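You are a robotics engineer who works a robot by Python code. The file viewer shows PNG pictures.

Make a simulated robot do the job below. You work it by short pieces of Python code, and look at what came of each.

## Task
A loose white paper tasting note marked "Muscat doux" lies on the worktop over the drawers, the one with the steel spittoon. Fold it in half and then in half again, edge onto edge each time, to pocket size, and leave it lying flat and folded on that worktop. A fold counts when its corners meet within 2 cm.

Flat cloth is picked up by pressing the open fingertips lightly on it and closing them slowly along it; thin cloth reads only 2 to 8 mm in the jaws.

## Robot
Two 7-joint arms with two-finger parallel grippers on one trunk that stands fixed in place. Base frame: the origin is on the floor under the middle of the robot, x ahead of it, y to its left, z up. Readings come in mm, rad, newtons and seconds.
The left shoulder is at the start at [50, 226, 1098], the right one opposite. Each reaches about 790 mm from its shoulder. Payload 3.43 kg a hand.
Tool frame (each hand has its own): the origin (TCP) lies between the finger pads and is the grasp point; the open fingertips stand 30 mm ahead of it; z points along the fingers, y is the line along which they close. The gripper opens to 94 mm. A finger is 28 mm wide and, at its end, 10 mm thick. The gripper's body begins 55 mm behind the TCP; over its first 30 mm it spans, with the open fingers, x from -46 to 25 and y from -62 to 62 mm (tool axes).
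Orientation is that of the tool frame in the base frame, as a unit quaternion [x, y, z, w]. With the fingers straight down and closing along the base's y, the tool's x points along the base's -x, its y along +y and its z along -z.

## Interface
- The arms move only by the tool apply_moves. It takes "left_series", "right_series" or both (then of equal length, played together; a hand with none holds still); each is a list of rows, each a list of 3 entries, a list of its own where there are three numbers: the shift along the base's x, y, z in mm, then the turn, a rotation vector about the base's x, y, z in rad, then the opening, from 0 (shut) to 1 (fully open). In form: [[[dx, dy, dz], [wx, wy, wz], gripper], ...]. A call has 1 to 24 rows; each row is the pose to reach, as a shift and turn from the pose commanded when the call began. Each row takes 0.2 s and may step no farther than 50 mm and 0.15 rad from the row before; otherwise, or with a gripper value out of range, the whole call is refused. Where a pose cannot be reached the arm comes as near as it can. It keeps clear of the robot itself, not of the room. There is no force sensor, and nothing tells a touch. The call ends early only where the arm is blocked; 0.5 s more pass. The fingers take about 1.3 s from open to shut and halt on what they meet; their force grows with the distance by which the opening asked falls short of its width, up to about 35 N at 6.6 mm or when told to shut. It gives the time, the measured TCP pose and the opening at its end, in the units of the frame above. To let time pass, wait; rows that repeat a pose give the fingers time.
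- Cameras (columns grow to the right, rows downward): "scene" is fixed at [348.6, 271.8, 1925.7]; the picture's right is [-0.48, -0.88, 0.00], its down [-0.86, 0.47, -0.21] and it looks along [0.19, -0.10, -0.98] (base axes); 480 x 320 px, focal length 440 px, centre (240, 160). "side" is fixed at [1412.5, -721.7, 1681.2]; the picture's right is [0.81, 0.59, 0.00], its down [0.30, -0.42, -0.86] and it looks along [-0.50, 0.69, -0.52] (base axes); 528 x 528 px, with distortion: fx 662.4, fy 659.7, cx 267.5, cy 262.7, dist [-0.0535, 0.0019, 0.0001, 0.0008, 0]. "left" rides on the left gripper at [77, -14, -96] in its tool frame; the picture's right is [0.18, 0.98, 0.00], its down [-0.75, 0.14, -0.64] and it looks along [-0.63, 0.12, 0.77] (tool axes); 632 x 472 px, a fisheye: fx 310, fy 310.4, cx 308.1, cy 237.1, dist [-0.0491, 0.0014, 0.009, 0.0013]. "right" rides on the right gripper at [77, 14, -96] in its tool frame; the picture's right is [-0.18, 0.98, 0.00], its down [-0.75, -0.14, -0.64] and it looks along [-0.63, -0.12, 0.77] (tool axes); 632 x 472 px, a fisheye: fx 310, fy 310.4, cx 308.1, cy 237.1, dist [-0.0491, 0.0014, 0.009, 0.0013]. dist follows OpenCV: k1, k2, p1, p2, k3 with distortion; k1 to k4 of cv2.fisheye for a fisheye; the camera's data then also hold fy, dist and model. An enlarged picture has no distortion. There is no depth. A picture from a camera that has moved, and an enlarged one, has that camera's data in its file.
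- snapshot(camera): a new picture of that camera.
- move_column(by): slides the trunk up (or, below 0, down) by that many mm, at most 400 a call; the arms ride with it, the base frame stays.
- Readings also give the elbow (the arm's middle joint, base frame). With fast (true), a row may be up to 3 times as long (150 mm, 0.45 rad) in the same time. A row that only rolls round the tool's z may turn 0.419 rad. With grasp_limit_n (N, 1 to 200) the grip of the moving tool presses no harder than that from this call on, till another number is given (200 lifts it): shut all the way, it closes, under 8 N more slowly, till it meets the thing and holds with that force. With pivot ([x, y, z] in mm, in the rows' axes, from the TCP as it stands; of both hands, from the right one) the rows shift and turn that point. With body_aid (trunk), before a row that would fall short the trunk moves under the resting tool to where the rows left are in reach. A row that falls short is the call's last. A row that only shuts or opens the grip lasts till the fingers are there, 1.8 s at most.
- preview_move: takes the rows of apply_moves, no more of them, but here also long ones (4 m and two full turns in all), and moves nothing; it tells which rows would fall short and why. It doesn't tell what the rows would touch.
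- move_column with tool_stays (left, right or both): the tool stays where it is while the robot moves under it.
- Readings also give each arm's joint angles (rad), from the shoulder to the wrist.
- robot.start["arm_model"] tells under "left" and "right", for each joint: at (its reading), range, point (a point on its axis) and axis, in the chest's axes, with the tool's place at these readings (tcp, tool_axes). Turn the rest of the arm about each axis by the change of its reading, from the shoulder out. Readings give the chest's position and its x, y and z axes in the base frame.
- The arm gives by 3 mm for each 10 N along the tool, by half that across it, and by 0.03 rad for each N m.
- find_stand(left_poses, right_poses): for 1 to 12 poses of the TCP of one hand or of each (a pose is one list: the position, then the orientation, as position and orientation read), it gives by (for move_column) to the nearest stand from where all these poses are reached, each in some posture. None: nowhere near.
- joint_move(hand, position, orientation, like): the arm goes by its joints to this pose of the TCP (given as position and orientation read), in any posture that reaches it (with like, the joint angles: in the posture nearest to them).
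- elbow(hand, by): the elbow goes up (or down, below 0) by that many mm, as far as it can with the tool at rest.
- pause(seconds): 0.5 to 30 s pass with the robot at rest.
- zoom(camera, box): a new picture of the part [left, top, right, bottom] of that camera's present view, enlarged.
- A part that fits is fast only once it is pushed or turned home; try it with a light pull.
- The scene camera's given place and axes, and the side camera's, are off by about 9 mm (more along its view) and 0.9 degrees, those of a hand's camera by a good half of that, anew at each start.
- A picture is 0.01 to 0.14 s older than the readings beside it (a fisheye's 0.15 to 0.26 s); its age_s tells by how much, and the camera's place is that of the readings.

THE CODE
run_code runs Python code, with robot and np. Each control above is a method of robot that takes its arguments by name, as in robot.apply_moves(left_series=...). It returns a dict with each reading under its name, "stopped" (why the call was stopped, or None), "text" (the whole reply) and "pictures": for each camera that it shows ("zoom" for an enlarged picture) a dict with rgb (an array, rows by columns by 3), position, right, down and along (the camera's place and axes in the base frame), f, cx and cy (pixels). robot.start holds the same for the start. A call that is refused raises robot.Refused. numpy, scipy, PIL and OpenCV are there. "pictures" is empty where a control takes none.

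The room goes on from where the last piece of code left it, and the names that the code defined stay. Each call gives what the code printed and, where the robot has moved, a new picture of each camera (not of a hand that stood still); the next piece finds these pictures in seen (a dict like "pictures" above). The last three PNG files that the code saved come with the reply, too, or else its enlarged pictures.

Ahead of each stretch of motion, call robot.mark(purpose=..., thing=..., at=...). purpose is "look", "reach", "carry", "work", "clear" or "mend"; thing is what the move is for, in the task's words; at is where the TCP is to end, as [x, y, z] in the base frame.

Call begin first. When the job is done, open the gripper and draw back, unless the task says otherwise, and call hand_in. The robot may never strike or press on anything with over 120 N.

Request:
begin()

```text
The code runs in /workdir/runs/start0.
clock: 0.0
left_position: [420.3, 380.5, 1146.7]
left_orientation: [0.0, 1.0, 0.0, 0.0]
left_grip_width: 94.0
left_joint angles: [-0.38, 2.264, 0.609, 1.485, 2.201, -1.726, 0.305]
left_elbow: [138.9, 453.1, 1280.4]
right_position: [409.1, 24.9, 1194.7]
right_orientation: [0.0, 1.0, 0.0, 0.0]
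right_grip_width: 93.9
right_joint angles: [2.089, 0.047, -1.311, 1.152, -1.173, 2.011, -1.878]
right_elbow: [310.9, -222.0, 1249.1]
trunk travel left (down, up): [-125.0, 142.0]
chest position: [-0.6, -0.1, 1098.5]
chest axes: [[1.0, 0.0, 0.0], [0.0, 1.0, 0.0], [0.0, 0.0, 1.0]]
at 0 s; pictures: scene, right, left, side
```

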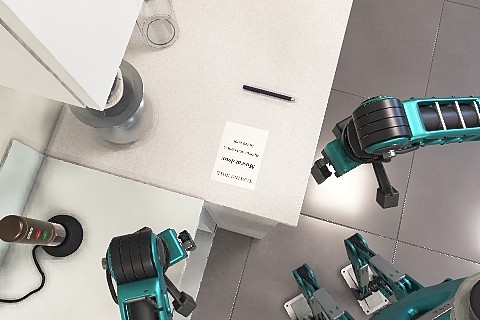

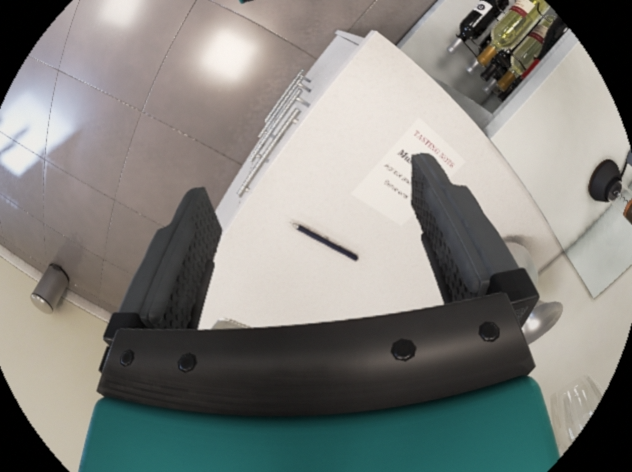

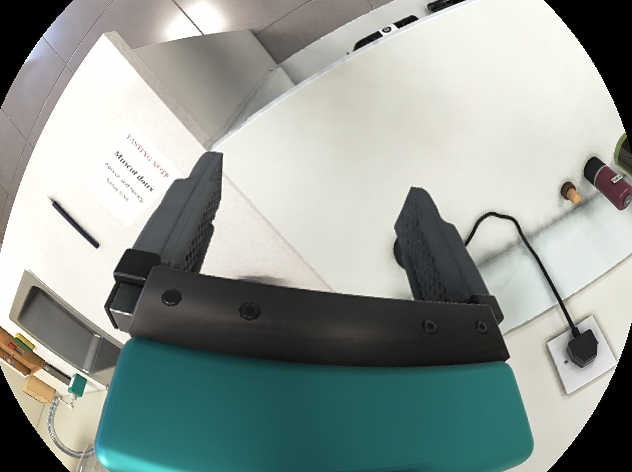

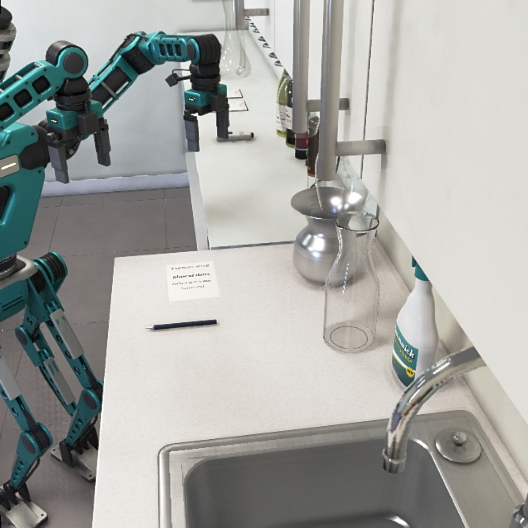

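```python
import json, cv2
from PIL import Image
s=robot.start
print(s.keys())
print(s['text'])
print(s['arm_model'])
for k,v in s['pictures'].items():
    print(k,{a:(b if a!='rgb' else b.shape) for a,b in v.items()})
z1=robot.zoom(camera='scene',box=[190,100,310,210])
z2=robot.zoom(camera='side',box=[130,235,250,355])
for z in (z1,z2):
    print(z['text']); print({a:(b if a!='rgb' else b.shape) for a,b in z['pictures']['zoom'].items()})
Image.fromarray(z1['pictures']['zoom']['rgb']).save('z1.png')
Image.fromarray(z2['pictures']['zoom']['rgb']).save('z2.png')
```

```text
dict_keys(['stopped', 'text', 'clock', 'left_position', 'left_orientation', 'left_grip_width', 'left_joint angles', 'left_elbow', 'right_position', 'right_orientation', 'right_grip_width', 'right_joint angles', 'right_elbow', 'trunk travel left (down, up)', 'chest position', 'chest axes', 'pictures', 'arm_model'])
clock: 0.0
left_position: [420.3, 380.5, 1146.7]
left_orientation: [0.0, 1.0, 0.0, 0.0]
left_grip_width: 94.0
left_joint angles: [-0.38, 2.264, 0.609, 1.485, 2.201, -1.726, 0.305]
left_elbow: [138.9, 453.1, 1280.4]
right_position: [409.1, 24.9, 1194.7]
right_orientation: [0.0, 1.0, 0.0, 0.0]
right_grip_width: 93.9
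right_joint angles: [2.089, 0.047, -1.311, 1.152, -1.173, 2.011, -1.878]
right_elbow: [310.9, -222.0, 1249.1]
trunk travel left (down, up): [-125.0, 142.0]
chest position: [-0.6, -0.1, 1098.5]
chest axes: [[1.0, 0.0, 0.0], [0.0, 1.0, 0.0], [0.0, 0.0, 1.0]]
{'left': {'at': [-0.38083, 2.26282, 0.60877, 1.4851, 2.20034, -1.72543, 0.30631], 'range': [[-1.15192, 2.96706], [-0.40143, 2.56563], [-2.56563, 2.56563], [0.03491, 2.51327], [-2.86234, 2.86234], [-2.00713, 2.00713], [-3.00197, 3.00197]], 'point': [[50.0, 161.2, 0.0], [50.0, 225.6, 0.0], [71.6, 295.8, 54.0], [140.6, 452.2, 182.1], [232.4, 440.2, 208.2], [420.7, 380.6, 239.0], [420.7, 380.6, 184.0]], 'axis': [[0.0, -1.0, 0.0], [0.9283, 0.0, -0.3718], [-0.2372, -0.7699, -0.5924], [0.2961, 0.5235, -0.7989], [-0.9421, 0.2977, -0.154], [-0.3014, -0.9535, 0.0005], [0.0002, 0.0004, 1.0]], 'slides': [False, False, False, False, False, False, False], 'tcp': [420.7, 380.6, 49.0], 'tool_axes': [[-1.0, -0.0001, 0.0002], [-0.0001, 1.0, -0.0004], [-0.0002, -0.0004, -1.0]]}, 'right': {'at': [2.08846, 0.04677, -1.31127, 1.15122, -1.17199, 2.00992, -1.87763], 'range': [[-1.15192, 2.96706], [-0.40143, 2.56563], [-2.56563, 2.56563], [0.03491, 2.51327], [-2.86234, 2.86234], [-2.00713, 2.00713], [-3.00197, 3.00197]], 'point': [[50.0, -161.2, 0.0], [50.0, -225.6, 0.0], [129.1, -229.9, 45.0], [312.0, -220.5, 155.1], [354.3, -148.1, 202.1], [408.9, 24.4, 287.2], [408.9, 24.4, 232.2]], 'axis': [[0.0, -1.0, 0.0], [0.4948, 0.0, -0.869], [0.8681, -0.0467, 0.4943], [-0.4886, -0.2564, 0.834], [0.2735, 0.8626, 0.4255], [-0.9532, 0.3022, 0.0], [0.0001, 0.0003, -1.0]], 'slides': [False, False, False, False, False, False, False], 'tcp': [409.0, 24.4, 97.2], 'tool_axes': [[-1.0, 0.0002, -0.0001], [0.0002, 1.0, 0.0003], [0.0001, 0.0003, -1.0]]}}
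scene {'position': array([ 348.6,  271.8, 1925.7]), 'right': array([-0.4811, -0.8766,  0.    ]), 'down': array([-0.8564,  0.4701, -0.2134]), 'along': array([ 0.1871, -0.1027, -0.977 ]), 'f': 439.6, 'cx': 240.0, 'cy': 160.0, 'age_s': 0.064, 'rgb': (320, 480, 3)}
right {'position': array([ 332.9,   39.9, 1290.3]), 'right': array([1.849e-01, 9.828e-01, 4.000e-04]), 'down': array([ 0.7535, -0.142 ,  0.6419]), 'along': array([ 0.6309, -0.1184, -0.7668]), 'f': 310.0, 'cx': 308.1, 'cy': 237.1, 'fy': 310.4, 'dist': array([-0.0491,  0.0014,  0.009 ,  0.0013]), 'model': 'fisheye', 'age_s': 0.177, 'rgb': (472, 632, 3)}
left {'position': array([ 344.9,  365.2, 1240.7]), 'right': array([-1.830e-01,  9.831e-01, -5.000e-04]), 'down': array([0.7538, 0.1406, 0.6419]), 'along': array([ 0.6311,  0.117 , -0.7668]), 'f': 310.0, 'cx': 308.1, 'cy': 237.1, 'fy': 310.4, 'dist': array([-0.0491,  0.0014,  0.009 ,  0.0013]), 'model': 'fisheye', 'age_s': 0.176, 'rgb': (472, 632, 3)}
side {'position': array([1412.5, -721.7, 1681.2]), 'right': array([0.8082, 0.5888, 0.    ]), 'down': array([ 0.3049, -0.4185, -0.8555]), 'along': array([-0.5038,  0.6915, -0.5177]), 'f': 662.4, 'cx': 267.5, 'cy': 262.7, 'fy': 659.7, 'dist': array([-0.0535,  0.0019,  0.0001,  0.0008,  0.    ]), 'model': 'radial', 'age_s': 0.065, 'rgb': (528, 528, 3)}
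2.91 times; it has an f, cx and cy of its own
{'position': array([ 348.6,  271.8, 1925.7]), 'right': array([-0.4811, -0.8766,  0.    ]), 'down': array([-0.8564,  0.4701, -0.2134]), 'along': array([ 0.1871, -0.1027, -0.977 ]), 'f': 1278.8, 'cx': 210.9, 'cy': 174.5, 'age_s': 0.064, 'rgb': (320, 480, 3)}
4.37 times; it has an f, cx and cy of its own
{'position': array([1412.5, -721.7, 1681.2]), 'right': array([0.8082, 0.5888, 0.    ]), 'down': array([ 0.3049, -0.4185, -0.8555]), 'along': array([-0.5038,  0.6915, -0.5177]), 'f': 2892.0, 'cx': 603.5, 'cy': 121.8, 'age_s': 0.065, 'rgb': (528, 528, 3)}
at 0 s; pictures: z1.png, z2.png
```

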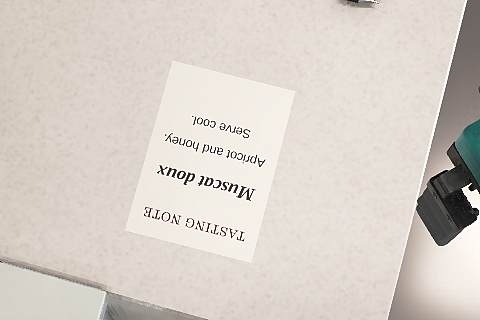

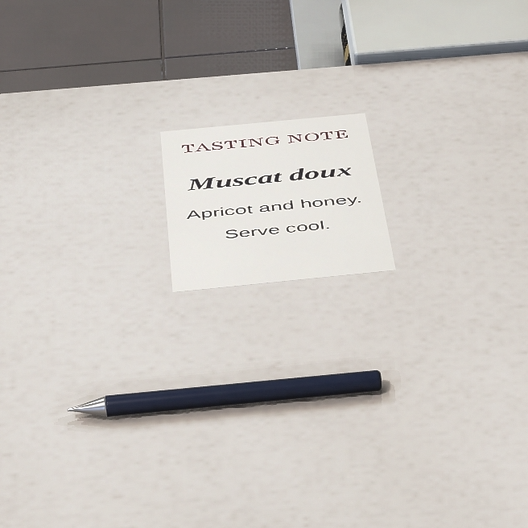

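```python
def ray(c,uv):
    u,v=uv
    fx=c['f']; fy=c.get('fy',fx)
    K=np.array([[fx,0,c['cx']],[0,fy,c['cy']],[0,0,1.]])
    m=c.get('model')
    p=np.array([[[u,v]]],float)
    if m=='fisheye':
        x,y=cv2.fisheye.undistortPoints(p,K,np.array(c['dist']).reshape(4,1))[0,0]
    elif m=='radial':
        x,y=cv2.undistortPoints(p,K,np.array(c['dist']))[0,0]
    else:
        x,y=(u-c['cx'])/fx,(v-c['cy'])/fy
    d=x*np.array(c['right'])+y*np.array(c['down'])+np.array(c['along'])
    return np.array(c['position'],float),d/np.linalg.norm(d)
def proj(c,P):
    P=np.atleast_2d(np.array(P,float))-c['position']
    R=np.array([c['right'],c['down'],c['along']])
    Q=P@R.T
    fx=c['f']; fy=c.get('fy',fx)
    K=np.array([[fx,0,c['cx']],[0,fy,c['cy']],[0,0,1.]])
    m=c.get('model')
    if m=='fisheye':
        return cv2.fisheye.projectPoints(Q.reshape(-1,1,3),np.zeros(3),np.zeros(3),K,np.array(c['dist']).reshape(4,1))[0].reshape(-1,2)
    d=np.array(c['dist']) if m=='radial' else np.zeros(5)
    return cv2.projectPoints(Q,np.zeros(3),np.zeros(3),K,d)[0].reshape(-1,2)
def tri(obs):
    A=np.zeros((3,3));b=np.zeros(3);rs=[]
    for c,uv in obs:
        o,d=ray(c,uv);M=np.eye(3)-np.outer(d,d);A+=M;b+=M@o;rs.append((o,M))
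    P=np.linalg.solve(A,b)
    return P,[round(float(np.linalg.norm(M@(P-o))),1) for o,M in rs]
def onz(c,uv,z):
    o,d=ray(c,uv);return o+d*(z-o[2])/d[2]
np.set_printoptions(precision=1,suppress=True)
Z1=z1['pictures']['zoom'];Z2=z2['pictures']['zoom']
sc=dict(TL=(254,262),TR=(126,231),BL=(295,91),BR=(172,61))
sd=dict(TL=(161,131),TR=(365,113),BL=(172,291),BR=(396,269))
for k in sc: print(k,*tri([(Z1,sc[k]),(Z2,sd[k])]))
z3=robot.zoom(camera='right',box=[320,100,490,250]);Z3=z3['pictures']['zoom']
z4=robot.zoom(camera='left',box=[60,100,200,240]);Z4=z4['pictures']['zoom']
Image.fromarray(Z3['rgb']).save('z3.png');Image.fromarray(Z4['rgb']).save('z4.png')
for z in (Z3,Z4): print({a:(b if a!='rgb' else b.shape) for a,b in z.items()})
```

```text
TL [469.1 173.1 901.1] [6.4, 6.4]
TR [541.5 251.3 899.1] [6.0, 6.0]
BL [576.2  71.4 900.9] [3.9, 3.9]
BR [649.3 148.8 899.8] [4.5, 4.5]
{'position': array([ 332.9,   39.9, 1290.3]), 'right': array([0.2, 1. , 0. ]), 'down': array([ 0.8, -0.1,  0.6]), 'along': array([ 0.6, -0.1, -0.8]), 'f': 888.6, 'cx': -34.3, 'cy': 545.1, 'age_s': 0.177, 'rgb': (632, 632, 3)}
{'position': array([ 344.9,  365.2, 1240.7]), 'right': array([-0.2,  1. , -0. ]), 'down': array([0.8, 0.1, 0.6]), 'along': array([ 0.6,  0.1, -0.8]), 'f': 741.0, 'cx': 903.0, 'cy': 560.3, 'age_s': 0.176, 'rgb': (632, 632, 3)}
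at 0 s; pictures: z3.png, z4.png
```

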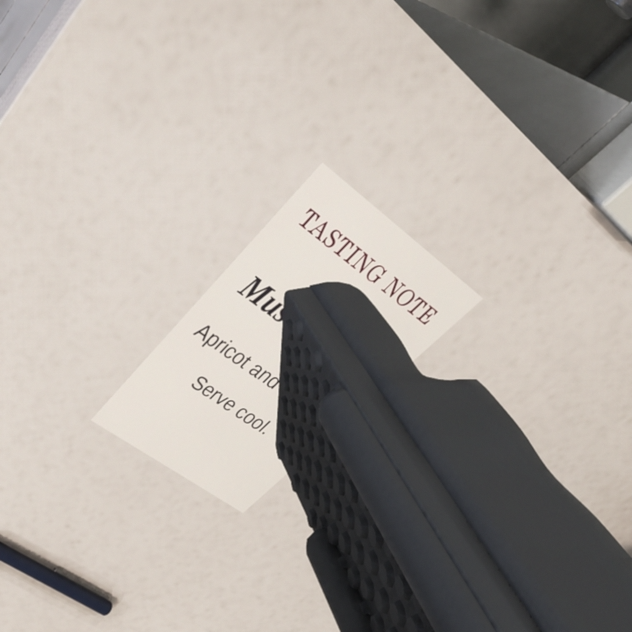

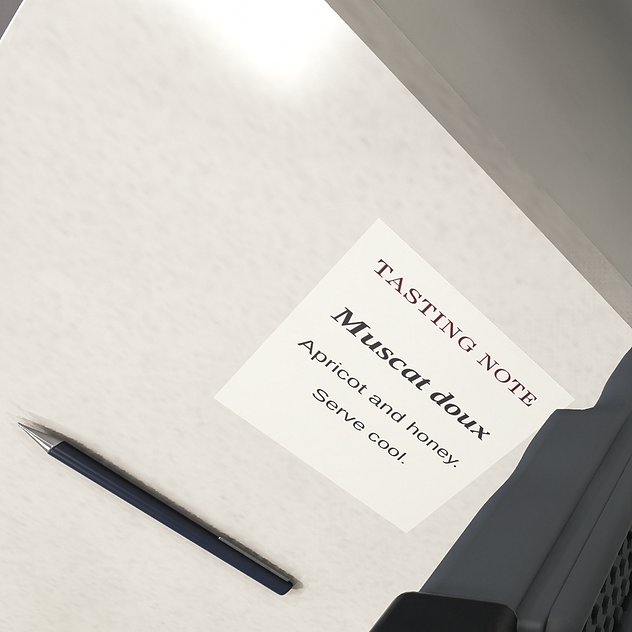

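```python
rr=dict(TL=(323,163),TR=(483,297),BL=(92,420),BR=(244,513))
ll=dict(TL=(379,218),TR=(575,399),BL=(214,398),BR=(408,533))
for k in sc:
    print(k,*tri([(Z3,rr[k]),(Z4,ll[k])]),*tri([(Z1,sc[k]),(Z2,sd[k]),(Z3,rr[k]),(Z4,ll[k])]))
for zz in (895,900,905):
  for nm,c,dd in (('scene',Z1,sc),('side',Z2,sd),('r',Z3,rr),('l',Z4,ll)):
    P={k:onz(c,dd[k],zz) for k in dd}
    print(zz,nm,[P[k][:2] for k in P],[round(np.linalg.norm(P[a]-P[b]),1) for a,b in (('TL','TR'),('BL','BR'),('TL','BL'),('TR','BR'))])
S=s['pictures']
print('corner',onz(S['scene'],(297,226),900),onz(S['side'],(114,258),900),onz(S['right'],(373,30),900),onz(S['left'],(106,33),900))
print('front edge',onz(S['scene'],(353,0),900),onz(S['side'],(93,527),900))
print('left edge',onz(S['scene'],(204,200),900),onz(S['scene'],(45,153),900))
print('pen',onz(S['scene'],(243,87),905),onz(S['scene'],(298,100),905))
print('spittoon',onz(S['scene'],(122,115),900),'carafe',onz(S['scene'],(160,32),900))
for n in ('scene','side'):
    Image.fromarray(S[n]['rgb']).resize((S[n]['rgb'].shape[1]*2,S[n]['rgb'].shape[0]*2),Image.LANCZOS).save(n+'.png')
```

```text
TL [473.4 163.9 907.8] [0.6, 0.6] [472.5 167.7 906.1] [8.4, 8.0, 3.4, 4.4]
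TR [544.9 238.  910.4] [0.2, 0.2] [545.4 243.5 905.9] [10.0, 8.3, 3.7, 6.6]
BL [580.7  58.5 904.7] [0.1, 0.1] [578.6  64.7 906. ] [7.5, 7.1, 6.4, 3.8]
BR [653.2 134.2 906.3] [1.0, 1.0] [652.  140.5 905.8] [9.3, 7.9, 6.5, 5.4]
895 scene [array([465.3, 167.8]), array([537.9, 247. ]), array([574.8,  67.3]), array([647.4, 145.1])] [np.float64(107.5), np.float64(106.4), np.float64(148.6), np.float64(149.5)]
895 side [array([466.1, 184.8]), array([540.4, 261.6]), array([572.6,  80.3]), array([647.3, 157.9])] [np.float64(106.8), np.float64(107.7), np.float64(149.2), np.float64(148.9)]
895 r [array([477.4, 168. ]), array([553.6, 246.1]), array([587.1,  58.9]), array([664. , 137.3])] [np.float64(109.1), np.float64(109.8), np.float64(154.6), np.float64(155.0)]
895 l [array([479., 156.]), array([553.9, 232.2]), array([587.4,  49.6]), array([662.4, 126.8])] [np.float64(106.8), np.float64(107.6), np.float64(151.9), np.float64(151.2)]
900 scene [array([464.7, 168.3]), array([537. , 247.1]), array([573.7,  68.3]), array([646. , 145.7])] [np.float64(107.0), np.float64(105.9), np.float64(147.9), np.float64(148.8)]
900 side [array([472.1, 179.1]), array([545.9, 255.3]), array([577.9,  75.2]), array([652.1, 152.4])] [np.float64(106.2), np.float64(107.1), np.float64(148.3), np.float64(147.9)]
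900 r [array([475.6, 166.4]), array([550.9, 243.5]), array([583.9,  58.7]), array([659.8, 136. ])] [np.float64(107.8), np.float64(108.4), np.float64(152.7), np.float64(153.0)]
900 l [array([477. , 159.1]), array([550.9, 234.1]), array([583.9,  54.2]), array([657.8, 130.2])] [np.float64(105.3), np.float64(106.0), np.float64(149.7), np.float64(149.0)]
905 scene [array([464.2, 168.8]), array([536.1, 247.2]), array([572.6,  69.3]), array([644.5, 146.3])] [np.float64(106.4), np.float64(105.3), np.float64(147.2), np.float64(148.1)]
905 side [array([478.1, 173.3]), array([551.5, 249.1]), array([583.3,  70.1]), array([657. , 146.8])] [np.float64(105.5), np.float64(106.4), np.float64(147.3), np.float64(147.0)]
905 r [array([473.8, 164.7]), array([548.1, 240.9]), array([580.6,  58.5]), array([655.6, 134.8])] [np.float64(106.4), np.float64(107.0), np.float64(150.7), np.float64(151.1)]
905 l [array([475.1, 162.1]), array([547.9, 236. ]), array([580.4,  58.8]), array([653.2, 133.7])] [np.float64(103.7), np.float64(104.5), np.float64(147.5), np.float64(146.8)]
corner [344.7 123.6 900. ] [352.9 129.7 900. ] [348.9 116.6 900. ] [356.9 121.2 900. ]
front edge [ 776.4 -297.5  900. ] [ 874.3 -392.6  900. ]
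left edge [501.5 284.  900. ] [784.9 565.4 900. ]
pen [702.   69.4 905. ] [607.6 -32.4 905. ]
spittoon [782.3 362.5 900. ] carafe [936.1 182.  900. ]
at 0 s; pictures: scene.png, side.png
```

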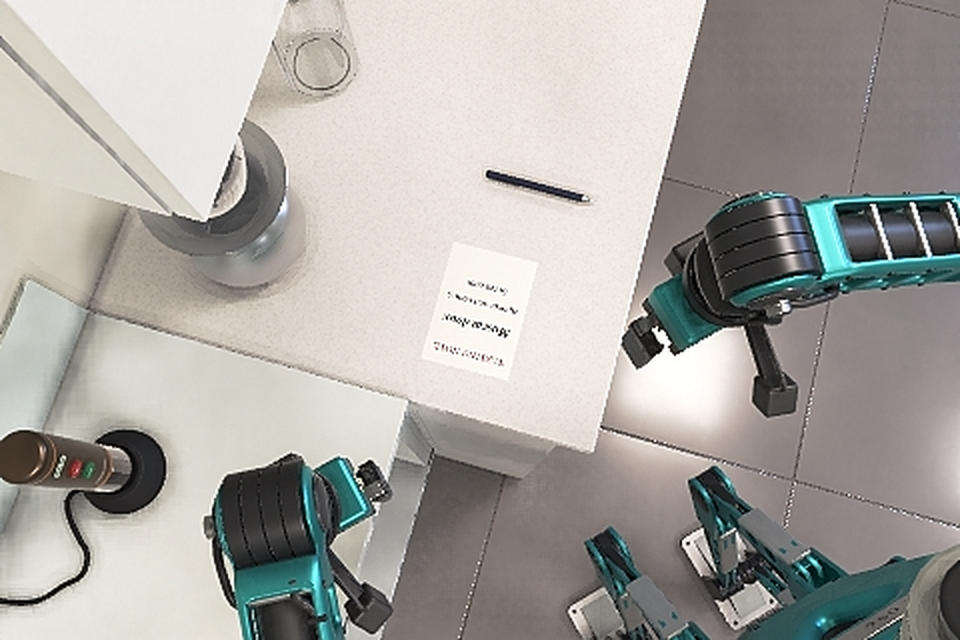

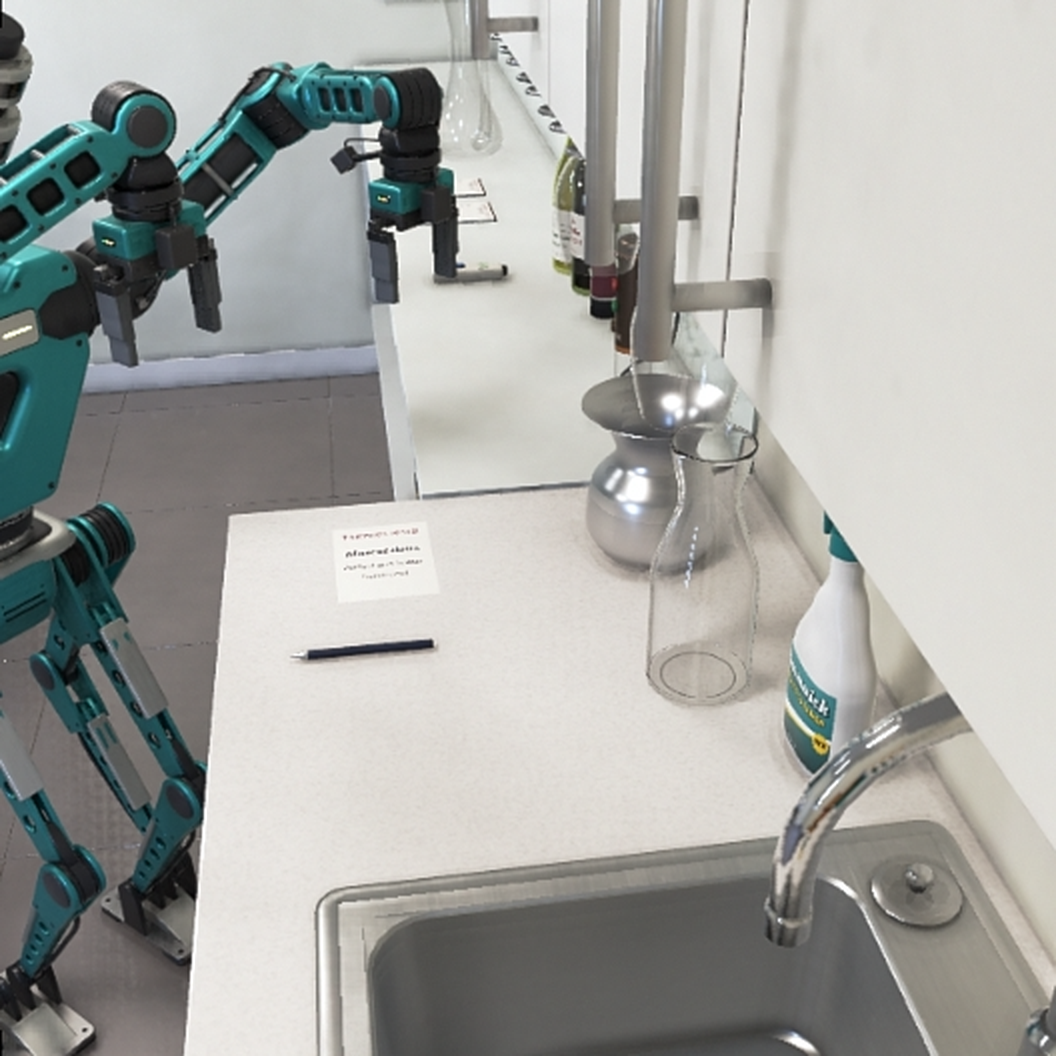

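```python
za=robot.zoom(camera='side',box=[30,90,130,190])['pictures']['zoom']
zb=robot.zoom(camera='side',box=[160,65,250,155])['pictures']['zoom']
zc=robot.zoom(camera='right',box=[200,10,420,230])['pictures']['zoom']
Image.fromarray(za['rgb']).resize((900,900),Image.LANCZOS).save('a.png');Image.fromarray(zb['rgb']).resize((900,900),Image.LANCZOS).save('b.png');Image.fromarray(zc['rgb']).save('c.png')
```

```text
at 0 s; pictures: a.png, b.png, c.png
```

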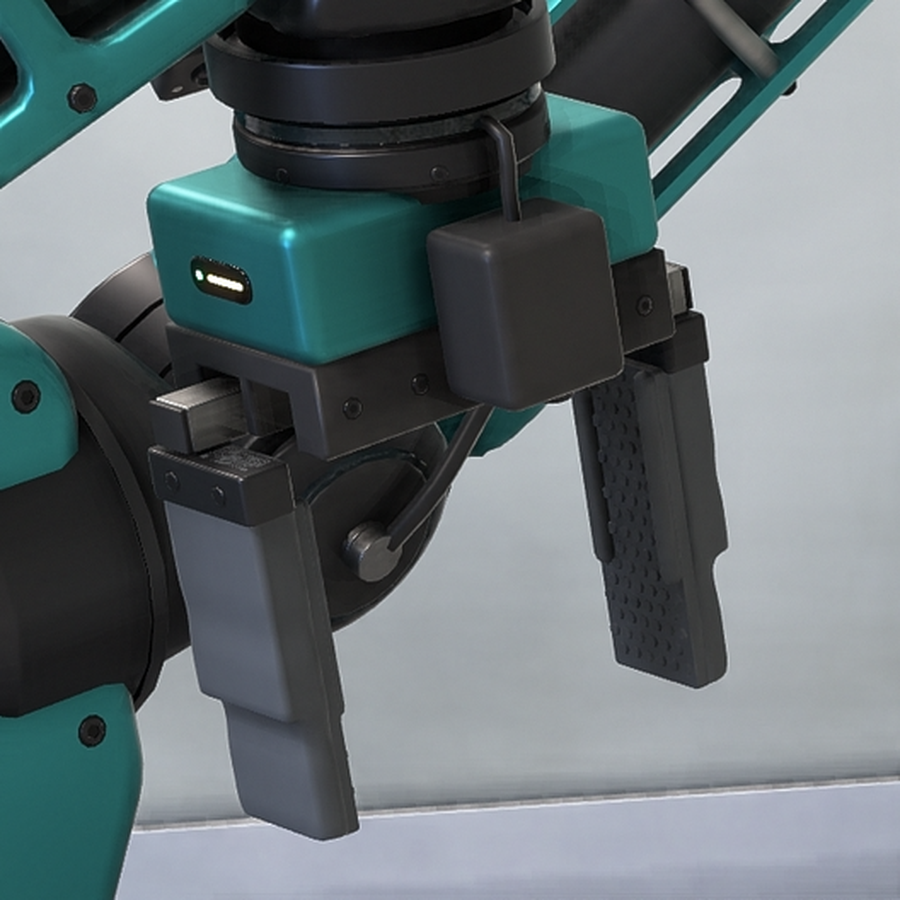

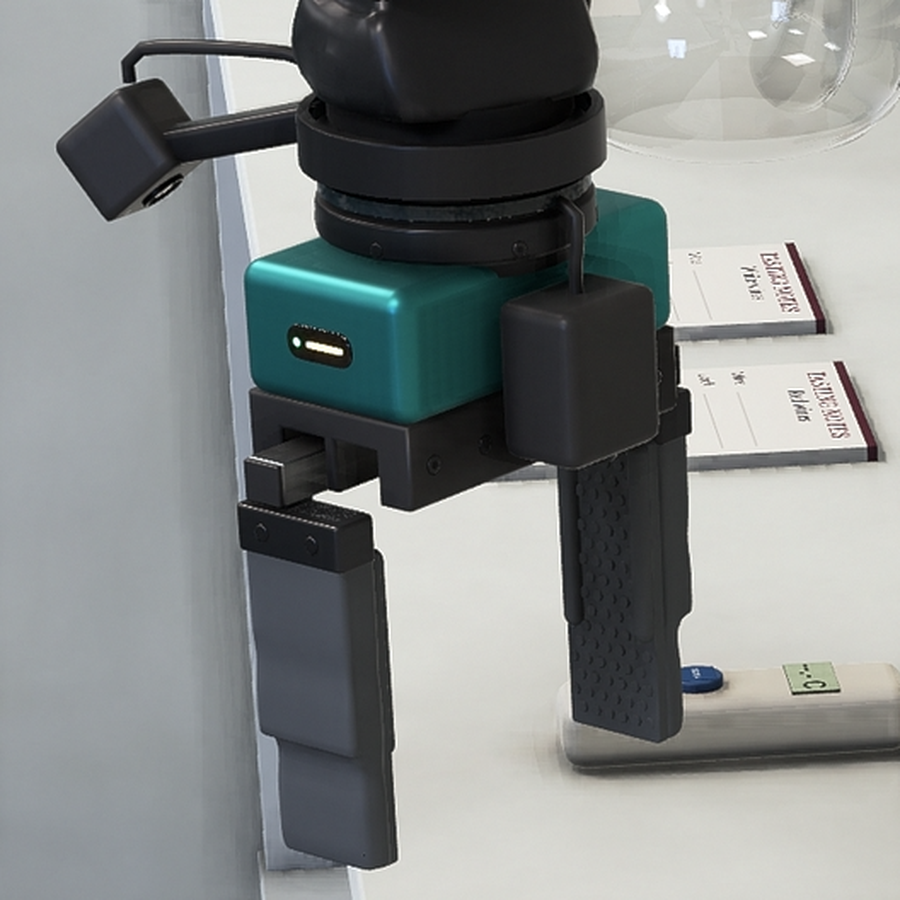

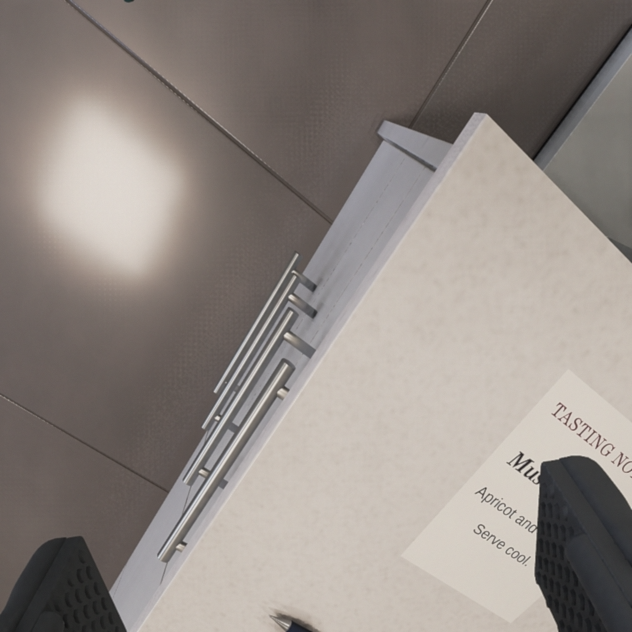

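```python
from scipy.spatial.transform import Rotation as Rot, Slerp
np.set_printoptions(precision=2,suppress=True)
ZT=906.
print('edge R',[onz(zc,p,ZT) for p in [(483,114),(143,631)]],onz(zc,(631,262),ZT))
print('edge L',[onz(Z4,p,ZT) for p in [(20,0),(0,40),(327,0),(631,324)]])
W=np.array([0,0,1.])
def az(d): return np.array([np.cos(np.radians(d)),np.sin(np.radians(d)),0.])
def frame(x,z):
    z=np.array(z,float)/np.linalg.norm(z);x=np.array(x,float);x=x-z*(x@z);x/=np.linalg.norm(x)
    return Rot.from_matrix(np.c_[x,np.cross(z,x),z])
cmd={h:(np.array(s[h+'_position'],float),Rot.from_quat(s[h+'_orientation']),1.0) for h in('left','right')}
def rows_of(h,poses):
    p0,R0,_=cmd[h]
    return [[list(map(float,p-p0)),list(map(float,(R*R0.inv()).as_rotvec())),float(g)] for p,R,g in poses]
C=np.array([352,122,ZT]);U=az(-44.4);V=az(45.6)
A1=az(-64.4);B1=az(25.6);O1=C+75*U+15*V
def rpose(O,A,B,a,b,h,th,pitch,sgn):
    # fingertip centre at (a,b,h); th roll of the page turn; sgn: camera side at start
    z=B*np.cos(pitch)-W*np.sin(pitch)
    x=sgn*(A*np.cos(th)+W*np.sin(th))
    return O+a*A+b*B+h*W-30*z,frame(x,z)
for sgn in(1,-1):
    ps=[rpose(O1,A1,B1,134,-60,0,0,0,sgn),rpose(O1,A1,B1,134,20,0,0,0,sgn),rpose(O1,A1,B1,100,20,55,1.0,0,sgn),rpose(O1,A1,B1,60,20,65,2.1,0,sgn),rpose(O1,A1,B1,20,20,10,np.pi,0.14,sgn)]
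    r=robot.preview_move(right_series=rows_of('right',[(p,R,0.3) for p,R in ps]))
    print(sgn,r['text']); print({k:v for k,v in r.items() if k not in('text','pictures')})
```

```text
edge R [array([350.08, 117.94, 906.  ]), array([ 610.42, -141.39,  906.  ])] [424.34 192.51 906.  ]
edge L [array([419.56,  54.77, 906.  ]), array([434.24,  40.72, 906.  ]), array([399.28, 163.73, 906.  ]), array([502.68, 265.72, 906.  ])]
1 right hand would fall short: row 1, 2, 3, 4, 5 (row 1: joint 3, 4, 5 at its end (1 is at the shoulder); short by 52.0 mm and 0.401 rad; another posture of the arm reaches the last pose; with body_aid the robot looks for a place from which the rows are in reach)
{'stopped': None, 'right hand would fall short': 'row 1, 2, 3, 4, 5 (row 1: joint 3, 4, 5 at its end (1 is at the shoulder); short by 52.0 mm and 0.401 rad; another posture of the arm reaches the last pose; with body_aid the robot looks for a place from which the rows are in reach)'}
-1 right hand would fall short: row 1, 2, 3, 4, 5 (row 1: joint 4 at its end (1 is at the shoulder); short by 85.0 mm and 0.524 rad; another posture of the arm reaches the last pose; with body_aid the robot looks for a place from which the rows are in reach)
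{'stopped': None, 'right hand would fall short': 'row 1, 2, 3, 4, 5 (row 1: joint 4 at its end (1 is at the shoulder); short by 85.0 mm and 0.524 rad; another posture of the arm reaches the last pose; with body_aid the robot looks for a place from which the rows are in reach)'}
at 0 s; pictures: scene, side
```

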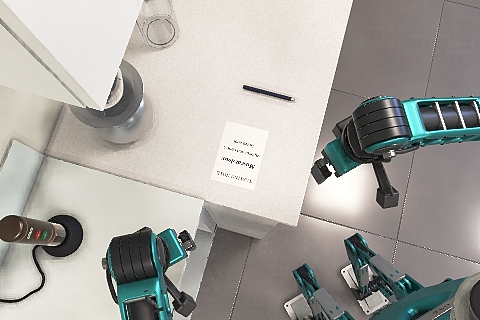

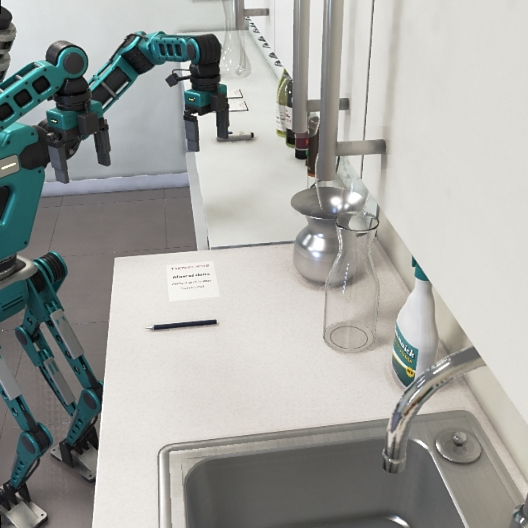

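```python
from scipy.optimize import least_squares
AM=s['arm_model']; chest=np.array(s['chest position'],float)
def fk(h,q,dz=0):
    m=AM[h];R=np.eye(3);t=np.zeros(3);pts=[]
    for i in range(7):
        p=np.array(m['point'][i]);ax=np.array(m['axis'][i]);ax=ax/np.linalg.norm(ax)
        pts.append(R@p+t+chest+[0,0,dz])
        Ri=Rot.from_rotvec(ax*(q[i]-m['at'][i])).as_matrix()
        t=t+R@(p-Ri@p);R=R@Ri
    return R@np.array(m['tcp'])+t+chest+[0,0,dz],Rot.from_matrix(R@np.array(m['tool_axes']).T),pts
def ik(h,p,R,q0,dz=0,reg=0.02):
    rg=np.array(AM[h]['range'])
    def f(q):
        P,Q,_=fk(h,q,dz);return np.r_[(P-p)/100,(Q*R.inv()).as_rotvec()*2,reg*(q-q0)]
    r=least_squares(f,np.clip(q0,rg[:,0]+.031,rg[:,1]-.031),bounds=(rg[:,0]+.03,rg[:,1]-.03))
    return r.x,np.linalg.norm(r.fun[:6])
rng=np.random.default_rng(0);rg=np.array(AM['right']['range'])
for sgn in(1,-1):
    ps=[rpose(O1,A1,B1,134,-40,0,0,0,sgn),rpose(O1,A1,B1,134,20,0,0,0,sgn),rpose(O1,A1,B1,100,20,55,1.0,0,sgn),rpose(O1,A1,B1,60,20,65,2.1,0,sgn),rpose(O1,A1,B1,20,20,10,np.pi,0.14,sgn)]
    for t in range(14):
        q=rng.uniform(rg[:,0],rg[:,1]);q,e=ik('right',*ps[0],q,reg=0.002);qs=[];es=[]
        if e>0.02: continue
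        for p,R in ps:
            q,e=ik('right',p,R,q,reg=0.01);qs.append(q);es.append(e)
        print(sgn,'maxerr %.3f'%max(es),qs[0],qs[-1],'elb',fk('right',qs[0])[2][3].round(),fk('right',qs[-1])[2][3].round())
```

```text
1 maxerr 1.582 [ 1.65  0.47 -2.54  2.3   2.49  1.6  -2.44] [ 2.08 -0.34 -2.54  2.15  0.18 -1.55 -1.93] elb [ 326. -353. 1104.] [ 305. -114. 1221.]
1 maxerr 0.335 [-0.37 -0.19 -0.2   2.3  -2.53  0.56  0.78] [-0.32 -0.37 -0.45  2.13 -2.83  0.55 -2.3 ] elb [ -40. -165.  814.] [ -21. -107.  827.]
1 maxerr 0.335 [-0.4  -0.37 -0.12  2.3  -2.4   0.68  0.52] [-0.32 -0.37 -0.45  2.13 -2.83  0.55 -2.3 ] elb [ -43. -113.  831.] [ -21. -107.  827.]
1 maxerr 0.000 [-0.4  -0.35 -0.13  2.3   0.73 -0.67 -2.6 ] [ 1.28  0.3  -1.9   2.15 -0.34 -1.46 -2.97] elb [ -43. -118.  829.] [ 331. -298. 1009.]
1 maxerr 0.000 [ 0.58  0.84 -1.35  2.3  -0.84 -0.94 -0.01] [ 1.61  0.14 -2.18  2.15 -0.17 -1.56 -2.61] elb [ 171. -439.  919.] [ 353. -252. 1099.]
-1 maxerr 0.000 [-0.4  -0.37 -0.12  2.3   0.74 -0.68  0.52] [ 0.25  0.16 -0.98  2.15 -0.55 -0.97 -0.84] elb [ -43. -113.  831.] [ 134. -258.  808.]
-1 maxerr 0.000 [-0.4  -0.37 -0.12  2.3   0.74 -0.68  0.52] [ 0.25  0.16 -0.98  2.15 -0.55 -0.97 -0.84] elb [ -43. -113.  831.] [ 134. -258.  808.]
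-1 maxerr 0.000 [ 1.54  0.59 -2.41  2.3   2.43  1.5   0.58] [ 1.35  0.28 -1.96  2.15  2.83  1.49 -2.9 ] elb [ 309. -383. 1076.] [ 338. -292. 1027.]
-1 maxerr 0.000 [ 0.47  0.82 -1.23  2.3   2.32  0.88 -0.08] [ 1.35  0.28 -1.96  2.15  2.83  1.48 -2.9 ] elb [ 155. -435.  904.] [ 338. -292. 1027.]
-1 maxerr 0.813 [-0.4  -0.37 -0.12  2.3  -2.4   0.68 -2.62] [ 2.12 -0.37 -2.49  2.15 -2.83  1.52 -1.94] elb [ -43. -113.  831.] [ 295. -104. 1231.]
-1 maxerr 0.000 [-0.4  -0.37 -0.12  2.3   0.74 -0.68  0.52] [ 0.25  0.16 -0.98  2.15 -0.55 -0.97 -0.84] elb [ -43. -113.  831.] [ 134. -258.  808.]
-1 maxerr 0.000 [ 0.34  0.78 -1.09  2.3  -0.81 -0.8   2.97] [ 1.43  0.25 -2.03  2.15 -0.27 -1.51  0.32] elb [ 133. -427.  886.] [ 344. -282. 1047.]
-1 maxerr 0.000 [-0.29  0.1  -0.35  2.3   0.21 -0.44  1.37] [ 0.59  0.32 -1.29  2.15 -0.53 -1.17 -0.46] elb [ -19. -249.  803.] [ 219. -303.  858.]
-1 maxerr 0.813 [-0.31  0.04 -0.32  2.3  -2.83  0.45 -1.91] [ 2.12 -0.37 -2.49  2.15 -2.83  1.52 -1.94] elb [ -25. -233.  803.] [ 295. -104. 1231.]
at 0 s; pictures: none, as the robot has not moved
```

```python
def ik3(h,p,R,q0,q3,dz):
    rg=np.array(AM[h]['range'])
    def f(x):
        q=np.r_[x[:2],q3,x[2:]];P,Q,_=fk(h,q,dz);return np.r_[(P-p)/100,(Q*R.inv()).as_rotvec()*2]
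    r=least_squares(f,np.delete(q0,2));return np.r_[r.x[:2],q3,r.x[2:]],np.linalg.norm(r.fun)
for dz in(60,120):
  for nm,pose,q7 in(('pre',rpose(O1,A1,B1,134,-30,0,0,0,1),0),('grasp',rpose(O1,A1,B1,134,20,0,0,0,1),0),('end',rpose(O1,A1,B1,20,20,10,np.pi,0.14,1),-3)):
    q=np.array([0,0.3,-0.6,2.1,-0.5,-0.8,q7])
    for q3 in(-0.6,-0.9,-1.2,-1.5):
        q,e=ik3('right',*pose,q,q3,dz);print(dz,nm,q,round(e,3),fk('right',q,dz)[2][3].round())
from scipy.optimize import minimize
def elast(L,x,h,th=None,init=None,n=30):
    ds=L/n
    def pts(t): return np.c_[np.r_[0,np.cumsum(ds*np.cos(t[:-1]))],np.r_[0,np.cumsum(ds*np.sin(t[:-1]))]]
    def E(t): return np.sum(np.diff(np.r_[0,t])**2)
    def end(t): return pts(t)[-1]+14*np.array([np.cos(t[-1]),np.sin(t[-1])])-[x,h]
    cons=[dict(type='eq',fun=end),dict(type='ineq',fun=lambda t:pts(t)[1:,1])]
    if th is not None: cons.append(dict(type='eq',fun=lambda t:t[-1]-th))
    r=minimize(E,init if init is not None else np.linspace(0,.5,n+1),constraints=cons,method='SLSQP',options=dict(maxiter=300))
    return r.x,pts(r.x)
t=None
for x,h in[(126,15),(120,32),(108,48),(92,60),(75,65),(58,62),(42,53),(28,40),(19,26),(15,16),(14,10)]:
    t,P=elast(114,x,h,init=t);print(x,h,'theta',np.degrees(t[-1]).round(),'minR',(3.8/np.abs(np.diff(t)).max()).round(),'max x,h',P.max(0).round(),'end',(np.array([x,h])+14*np.array([np.cos(t[-1]),np.sin(t[-1])])).round())
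```

```text
60 pre [-0.15  0.42 -0.6   2.11 -0.78 -0.32 -0.55] 0.0 [  25. -338.  877.]
60 pre [ 0.09  0.63 -0.9   2.11 -1.03 -0.57 -0.11] 0.0 [  84. -393.  907.]
60 pre [ 0.34  0.75 -1.2   2.11 -1.05 -0.77  0.08] 0.0 [ 135. -419.  939.]
60 pre [ 0.61  0.79 -1.5   2.11 -1.03 -0.94  0.21] 0.0 [ 180. -428.  972.]
60 grasp [-0.01  0.3  -0.6   1.97 -0.6  -0.31 -0.74] 0.0 [  63. -306.  865.]
60 grasp [ 0.21  0.52 -0.9   1.97 -0.92 -0.53 -0.19] 0.0 [ 118. -364.  896.]
60 grasp [ 0.46  0.64 -1.2   1.97 -0.96 -0.72  0.06] 0.0 [ 168. -392.  933.]
60 grasp [ 0.71  0.69 -1.5   1.97 -0.95 -0.9   0.22] 0.0 [ 212. -403.  971.]
60 end [-0.25 -0.21 -0.6   2.02 -0.33 -0.47 -4.71] 0.0 [  -7. -152.  868.]
60 end [ 0.06  0.13 -0.9   2.02 -0.68 -0.72 -3.96] 0.0 [  81. -250.  857.]
60 end [ 0.37  0.31 -1.2   2.02 -0.71 -0.95 -3.59] 0.0 [ 163. -299.  886.]
60 end [ 0.68  0.37 -1.5   2.02 -0.67 -1.14 -3.32] 0.0 [ 232. -317.  933.]
120 pre [-0.18  0.38 -0.6   1.91 -1.49 -0.22  0.12] 0.0 [  15. -327.  933.]
120 pre [ 0.03  0.58 -0.9   1.91 -1.39 -0.5   0.22] 0.0 [  70. -378.  956.]
120 pre [ 0.27  0.68 -1.2   1.91 -1.31 -0.72  0.31] 0.0 [ 121. -403.  982.]
120 pre [ 0.51  0.73 -1.5   1.91 -1.23 -0.9   0.39] 0.0 [ 168. -413. 1009.]
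120 grasp [-0.04  0.27 -0.6   1.77 -1.31 -0.18 -0.06] 0.0 [  53. -297.  922.]
120 grasp [ 0.15  0.47 -0.9   1.77 -1.31 -0.45  0.17] 0.0 [ 104. -349.  945.]
120 grasp [ 0.37  0.58 -1.2   1.77 -1.24 -0.67  0.29] 0.0 [ 153. -377.  975.]
120 grasp [ 0.61  0.62 -1.5   1.77 -1.16 -0.86  0.4 ] 0.0 [ 198. -387. 1007.]
120 end [-0.23 -0.12 -0.6   1.85 -0.53 -0.3  -4.41] 0.0 [  -4. -177.  923.]
120 end [ 0.02  0.15 -0.9   1.85 -0.9  -0.57 -3.71] 0.0 [  68. -256.  916.]
120 end [ 0.29  0.3  -1.2   1.85 -0.9  -0.81 -3.41] 0.0 [ 140. -298.  937.]
120 end [ 0.56  0.36 -1.5   1.85 -0.84 -1.02 -3.19] 0.0 [ 206. -314.  973.]
126 15 theta 20.0 minR 151.0 max x,h [113.  10.] end [139.  20.]
120 32 theta 36.0 minR 98.0 max x,h [109.  24.] end [131.  40.]
108 48 theta 59.0 minR 61.0 max x,h [101.  36.] end [115.  60.]
92 60 theta 81.0 minR 44.0 max x,h [90. 46.] end [94. 74.]
75 65 theta 103.0 minR 34.0 max x,h [79. 51.] end [72. 79.]
58 62 theta 127.0 minR 26.0 max x,h [75. 51.] end [49. 73.]
42 53 theta 155.0 minR 21.0 max x,h [71. 47.] end [29. 59.]
28 40 theta 183.0 minR 17.0 max x,h [67. 41.] end [14. 39.]
19 26 theta 209.0 minR 16.0 max x,h [63. 36.] end [ 7. 19.]
15 16 theta 227.0 minR 15.0 max x,h [59. 35.] end [5. 6.]
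14 10 theta 238.0 minR 14.0 max x,h [56. 34.] end [ 7. -2.]
at 0 s; pictures: none, as the robot has not moved
```

```python
dz=70
q0,_=ik('right',*cmd['right'][:2],np.array(s['right_joint angles']),dz)
pre=rpose(O1,A1,B1,134,-35,45,0,0,-1)
q1,e=ik3('right',*pre,np.array([0,0.5,-0.7,2.1,-0.8,-0.4,2.7]),-0.7,dz);print(q0,q1,e,pre[0])
gp=np.array([[x,y,z] for x in(-16,16) for y in(-60,60) for z in(30,)]+[[x,y,-55] for x in(-46,25) for y in(-62,62)]+[[95,14,-100]])
for t in np.linspace(0,1,11):
    P,R,pts=fk('right',q0+(q1-q0)*t,dz);G=P+R.apply(gp)-C
    print(round(t,1),P.round(),'wrist',pts[5].round(),'elb',pts[3].round(),'max v',(G@V).max().round(),'min h',G[:,2].min().round())
for th,a,h in[(0,134,0),(0.6,126,32),(1.4,98,60),(2.2,64,62),(3.14,34,40),(3.14,20,10)]:
    q1,e=ik('right',*rpose(O1,A1,B1,a,20,h,th,0.14*th/3.14,-1),q1,dz,reg=0.01);print(q1,round(e,3))
```

```text
[ 1.96  0.12 -1.36  1.37 -1.22  1.88 -1.8 ] [-0.04  0.54 -0.7   2.22 -0.72 -0.49  2.62] 2.517053608205213e-15 [415.36 -68.69 951.  ]
0.0 [ 409.   25. 1195.] wrist [ 409.   25. 1385.] elb [ 329. -242. 1288.] max v 47.0 min h 259.0
0.1 [ 394.   65. 1148.] wrist [ 427.   12. 1327.] elb [ 346. -255. 1231.] max v 59.0 min h 197.0
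0.2 [ 374.   99. 1122.] wrist [ 436.   -3. 1269.] elb [ 351. -268. 1172.] max v 63.0 min h 176.0
0.3 [ 359.  123. 1114.] wrist [ 436.  -19. 1213.] elb [ 344. -281. 1114.] max v 71.0 min h 163.0
0.4 [ 355.  133. 1115.] wrist [ 428.  -37. 1160.] elb [ 325. -294. 1059.] max v 66.0 min h 148.0
0.5 [ 364.  128. 1117.] wrist [ 411.  -56. 1110.] elb [ 296. -307. 1009.] max v 52.0 min h 141.0
0.6 [ 384.  109. 1111.] wrist [ 388.  -75. 1065.] elb [ 257. -320.  967.] max v 56.0 min h 126.0
0.7 [ 406.   77. 1091.] wrist [ 359.  -95. 1026.] elb [ 211. -332.  934.] max v 58.0 min h 63.0
0.8 [ 424.   35. 1055.] wrist [ 324. -114.  993.] elb [ 160. -345.  911.] max v 36.0 min h 36.0
0.9 [ 429.  -15. 1007.] wrist [ 285. -133.  968.] elb [ 107. -358.  900.] max v -5.0 min h 25.0
1.0 [415. -69. 951.] wrist [ 244. -151.  951.] elb [  54. -370.  900.] max v -58.0 min h -17.0
[ 0.03  0.36 -0.67  1.94 -0.81 -0.34  2.67] 0.0
[ 0.24  0.52 -0.9   2.04 -0.73 -0.6   2.17] 0.0
[ 0.51  0.56 -1.18  2.13 -0.63 -0.88  1.44] 0.0
[ 0.74  0.51 -1.43  2.14 -0.59 -1.1   0.75] 0.0
[ 0.97  0.41 -1.72  2.08 -0.54 -1.28  0.01] 0.0
[ 0.91  0.36 -1.76  1.99 -0.62 -1.27  0.06] 0.0
at 0 s; pictures: none, as the robot has not moved
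```

```python
def show(r):
    print(r['text'])
def sync(r,hs):
    for h in hs: cmd[h]=(np.array(r[h+'_position'],float),Rot.from_quat(r[h+'_orientation']),cmd[h][2])
robot.mark(purpose='reach',thing='tasting note',at=[float(x) for x in pre[0]])
r=robot.move_column(by=70,tool_stays='both');show(r)
r=robot.joint_move(hand='right',position=[float(x) for x in pre[0]],orientation=[float(x) for x in pre[1].as_quat()],like=[-0.04,0.54,-0.7,2.22,-0.72,-0.49,2.62]);show(r)
print(pre[0],np.round(pre[1].as_quat(),4).tolist())
```

```text
clock: 1.8
left_position: [420.3, 380.4, 1146.8]
left_orientation: [0.0, 1.0, 0.0, 0.0]
left_grip_width: 94.0
left_joint angles: [-0.428, 2.171, 0.553, 1.648, 2.114, -1.574, 0.368]
left_elbow: [140.3, 471.7, 1326.5]
right_position: [408.7, 25.5, 1194.5]
right_orientation: [0.0, 1.0, 0.0, 0.0]
right_grip_width: 93.9
right_joint angles: [1.963, 0.12, -1.365, 1.372, -1.22, 1.88, -1.792]
right_elbow: [329.7, -244.0, 1289.4]
trunk travel left (down, up): [-195.0, 72.0]
chest position: [0.1, -1.8, 1167.4]
chest axes: [[1.0, 0.0, 0.0], [0.0, 1.0, 0.0], [0.0, 0.0, 1.0]]
clock: 6.8
left_position: [421.5, 381.7, 1148.0]
left_orientation: [0.0, 1.0, 0.0, 0.0]
left_grip_width: 94.0
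left_joint angles: [-0.424, 2.173, 0.552, 1.646, 2.117, -1.574, 0.367]
left_elbow: [140.3, 471.7, 1326.5]
right_position: [414.9, -68.7, 950.5]
right_orientation: [0.376, 0.599, 0.598, 0.377]
right_grip_width: 93.9
right_joint angles: [1.049, 0.794, -1.92, 2.227, 2.26, 1.187, 0.312]
right_elbow: [241.1, -428.7, 1049.2]
trunk travel left (down, up): [-195.0, 72.0]
chest position: [0.1, -1.8, 1167.4]
chest axes: [[1.0, 0.0, 0.0], [0.0, 1.0, 0.0], [0.0, 0.0, 1.0]]
[415.36 -68.69 951.  ] [0.3768, 0.5983, 0.5983, 0.3768]
at 7 s; pictures: scene, right, side
```

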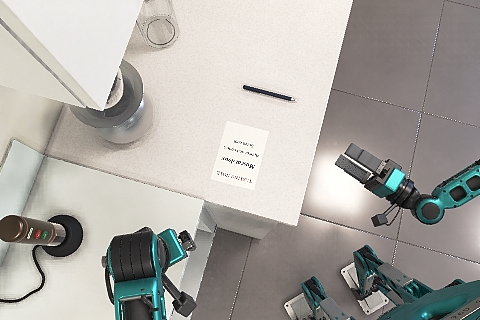

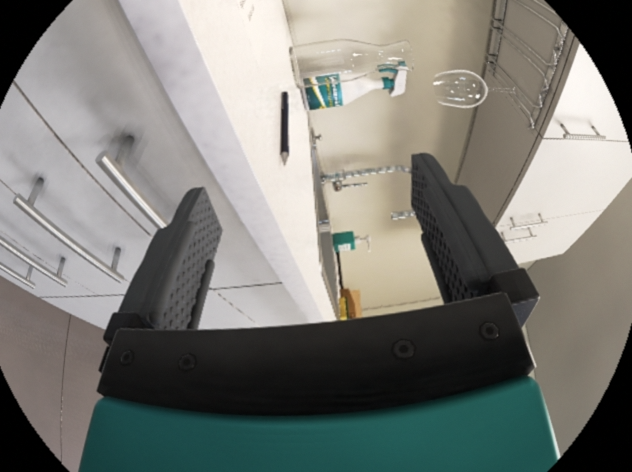

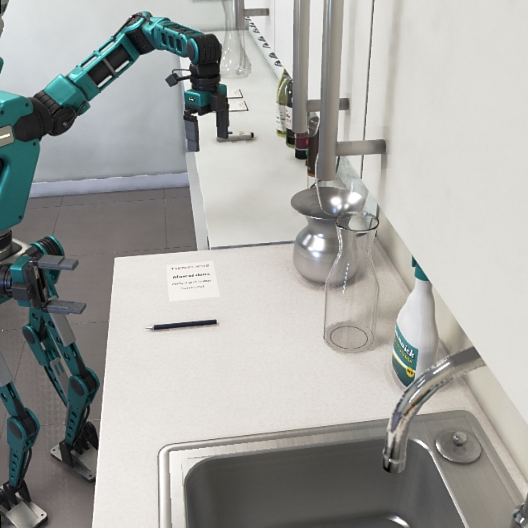

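```python
cmd['right']=(pre[0],pre[1],1.0); sync(r,['left'])
path=[(134,-20,10,0),(134,20,0,0),(131,20,15,15),(124,20,32,36),(112,20,47,59),(97,20,57,81),(81,20,61,103),(64,20,59,127),(48,20,51,152),(34,20,39,172),(24,20,24,180),(20,20,10,180)]
for du in (0,30):
    ps=[rpose(O1+du*U,A1,B1,a,b,h,np.radians(t),0.14*t/180,-1) for a,b,h,t in path]
    print(robot.preview_move(right_series=rows_of('right',[(p,R,0.3) for p,R in ps]))['text'])
q=np.array(r['right_joint angles'])
for q3 in(-1.7,-1.9,-2.1,-2.3):
    print(*ik3('right',*ps[-1],np.array([1.3,.3,-1.9,2,2.7,1.4,-2.9]),q3,70))
```

```text
every row is in reach
every row is in reach
[ 0.9   0.43 -1.7   1.99  2.52  1.17 -3.09] 1.6085261649477408e-09
[ 1.09  0.39 -1.9   1.99  2.58  1.28 -2.92] 1.0028192151356596e-13
[ 1.28  0.31 -2.1   1.99  2.67  1.38 -2.74] 1.3132305400487726e-12
[ 1.47  0.18 -2.3   1.99  2.78  1.47 -2.53] 6.104314879317746e-14
at 7 s; pictures: scene, side
```

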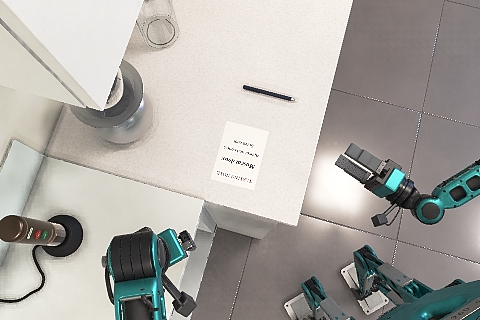

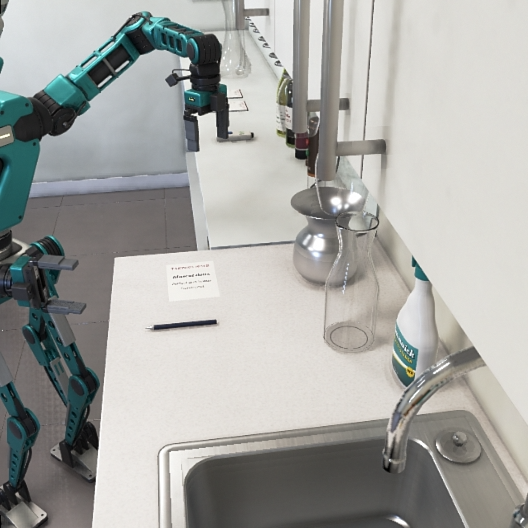

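```python
def seg(p0,R0,g0,p1,R1,g1,step=35,rstep=0.12,n=None):
    ang=(R1*R0.inv()).magnitude()
    n=n or max(1,int(np.ceil(max(np.linalg.norm(p1-p0)/step,ang/rstep))))
    sl=Slerp([0,1],Rot.concatenate([R0,R1]))
    return [(p0+(p1-p0)*t,sl(t),g0+(g1-g0)*t) for t in np.arange(1,n+1)/n]
def path(h,wps,start=None):
    cur=start or cmd[h];out=[]
    for w in wps:
        kw=w[3] if len(w)>3 else {}
        out+=seg(*cur,*w[:3],**kw);cur=w[:3]
    return out
last={}
def go(left=None,right=None,quiet=False,**kw):
    n=max(len(left or []),len(right or []))
    if left: left=left+[left[-1]]*(n-len(left))
    if right: right=right+[right[-1]]*(n-len(right))
    for i in range(0,n,24):
        a={}
        if left: a['left_series']=rows_of('left',left[i:i+24])
        if right: a['right_series']=rows_of('right',right[i:i+24])
        r=robot.apply_moves(**a,**kw);last['r']=r
        for h,L in(('left',left),('right',right)):
            if L: cmd[h]=L[i:i+24][-1]
        if r['stopped'] or 'short' in r['text']:
            print('STOP',r['text']);return r
    if not quiet: rep(r)
    return r
def rep(r):
    for h in('left','right'):
        p=np.array(r[h+'_position']);e=(Rot.from_quat(r[h+'_orientation'])*cmd[h][1].inv()).as_rotvec()
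        print(h,p,'err',p-cmd[h][0],'rot(mrad)',(e*1000).round(),'w',r[h+'_grip_width'],'q',np.array(r[h+'_joint angles']))
RP=robot.snapshot(camera='right')['pictures']['right']
print('pen tip',tri([(RP,(285,165)),(Z4,(17,422)),(Z2,(66,410))]))
A0=az(-44.5);B0=az(45.5);O0=np.array([474,164,ZT])
RL0=frame(-A0,-W)
hov=O0+72*B0-8*A0+(30+35)*W
robot.mark(purpose='reach',thing='tasting note',at=[float(x) for x in hov-35*W])
L=path('left',[(hov+np.array([-10,15,45]),RL0,35/94,dict(step=32)),(hov,RL0,35/94,dict(step=18))])
print(robot.preview_move(left_series=rows_of('left',L))['text'])
r=go(left=L)
```

```text
pen tip (array([612.79, -36.16, 912.38]), [2.6, 4.8, 5.6])
every row is in reach
left [518.5 219.6 971.1] err [-0.26 -1.36  0.1 ] rot(mrad) [5. 2. 2.] w 34.5 q [-1.14  2.57  0.86  1.48  2.   -1.18 -0.09]
right [415.  -68.7 950.7] err [-0.36 -0.01 -0.3 ] rot(mrad) [-3.  0.  2.] w 93.9 q [ 1.05  0.79 -1.92  2.23  2.26  1.19  0.31]
at 9 s; pictures: scene, left, side
```

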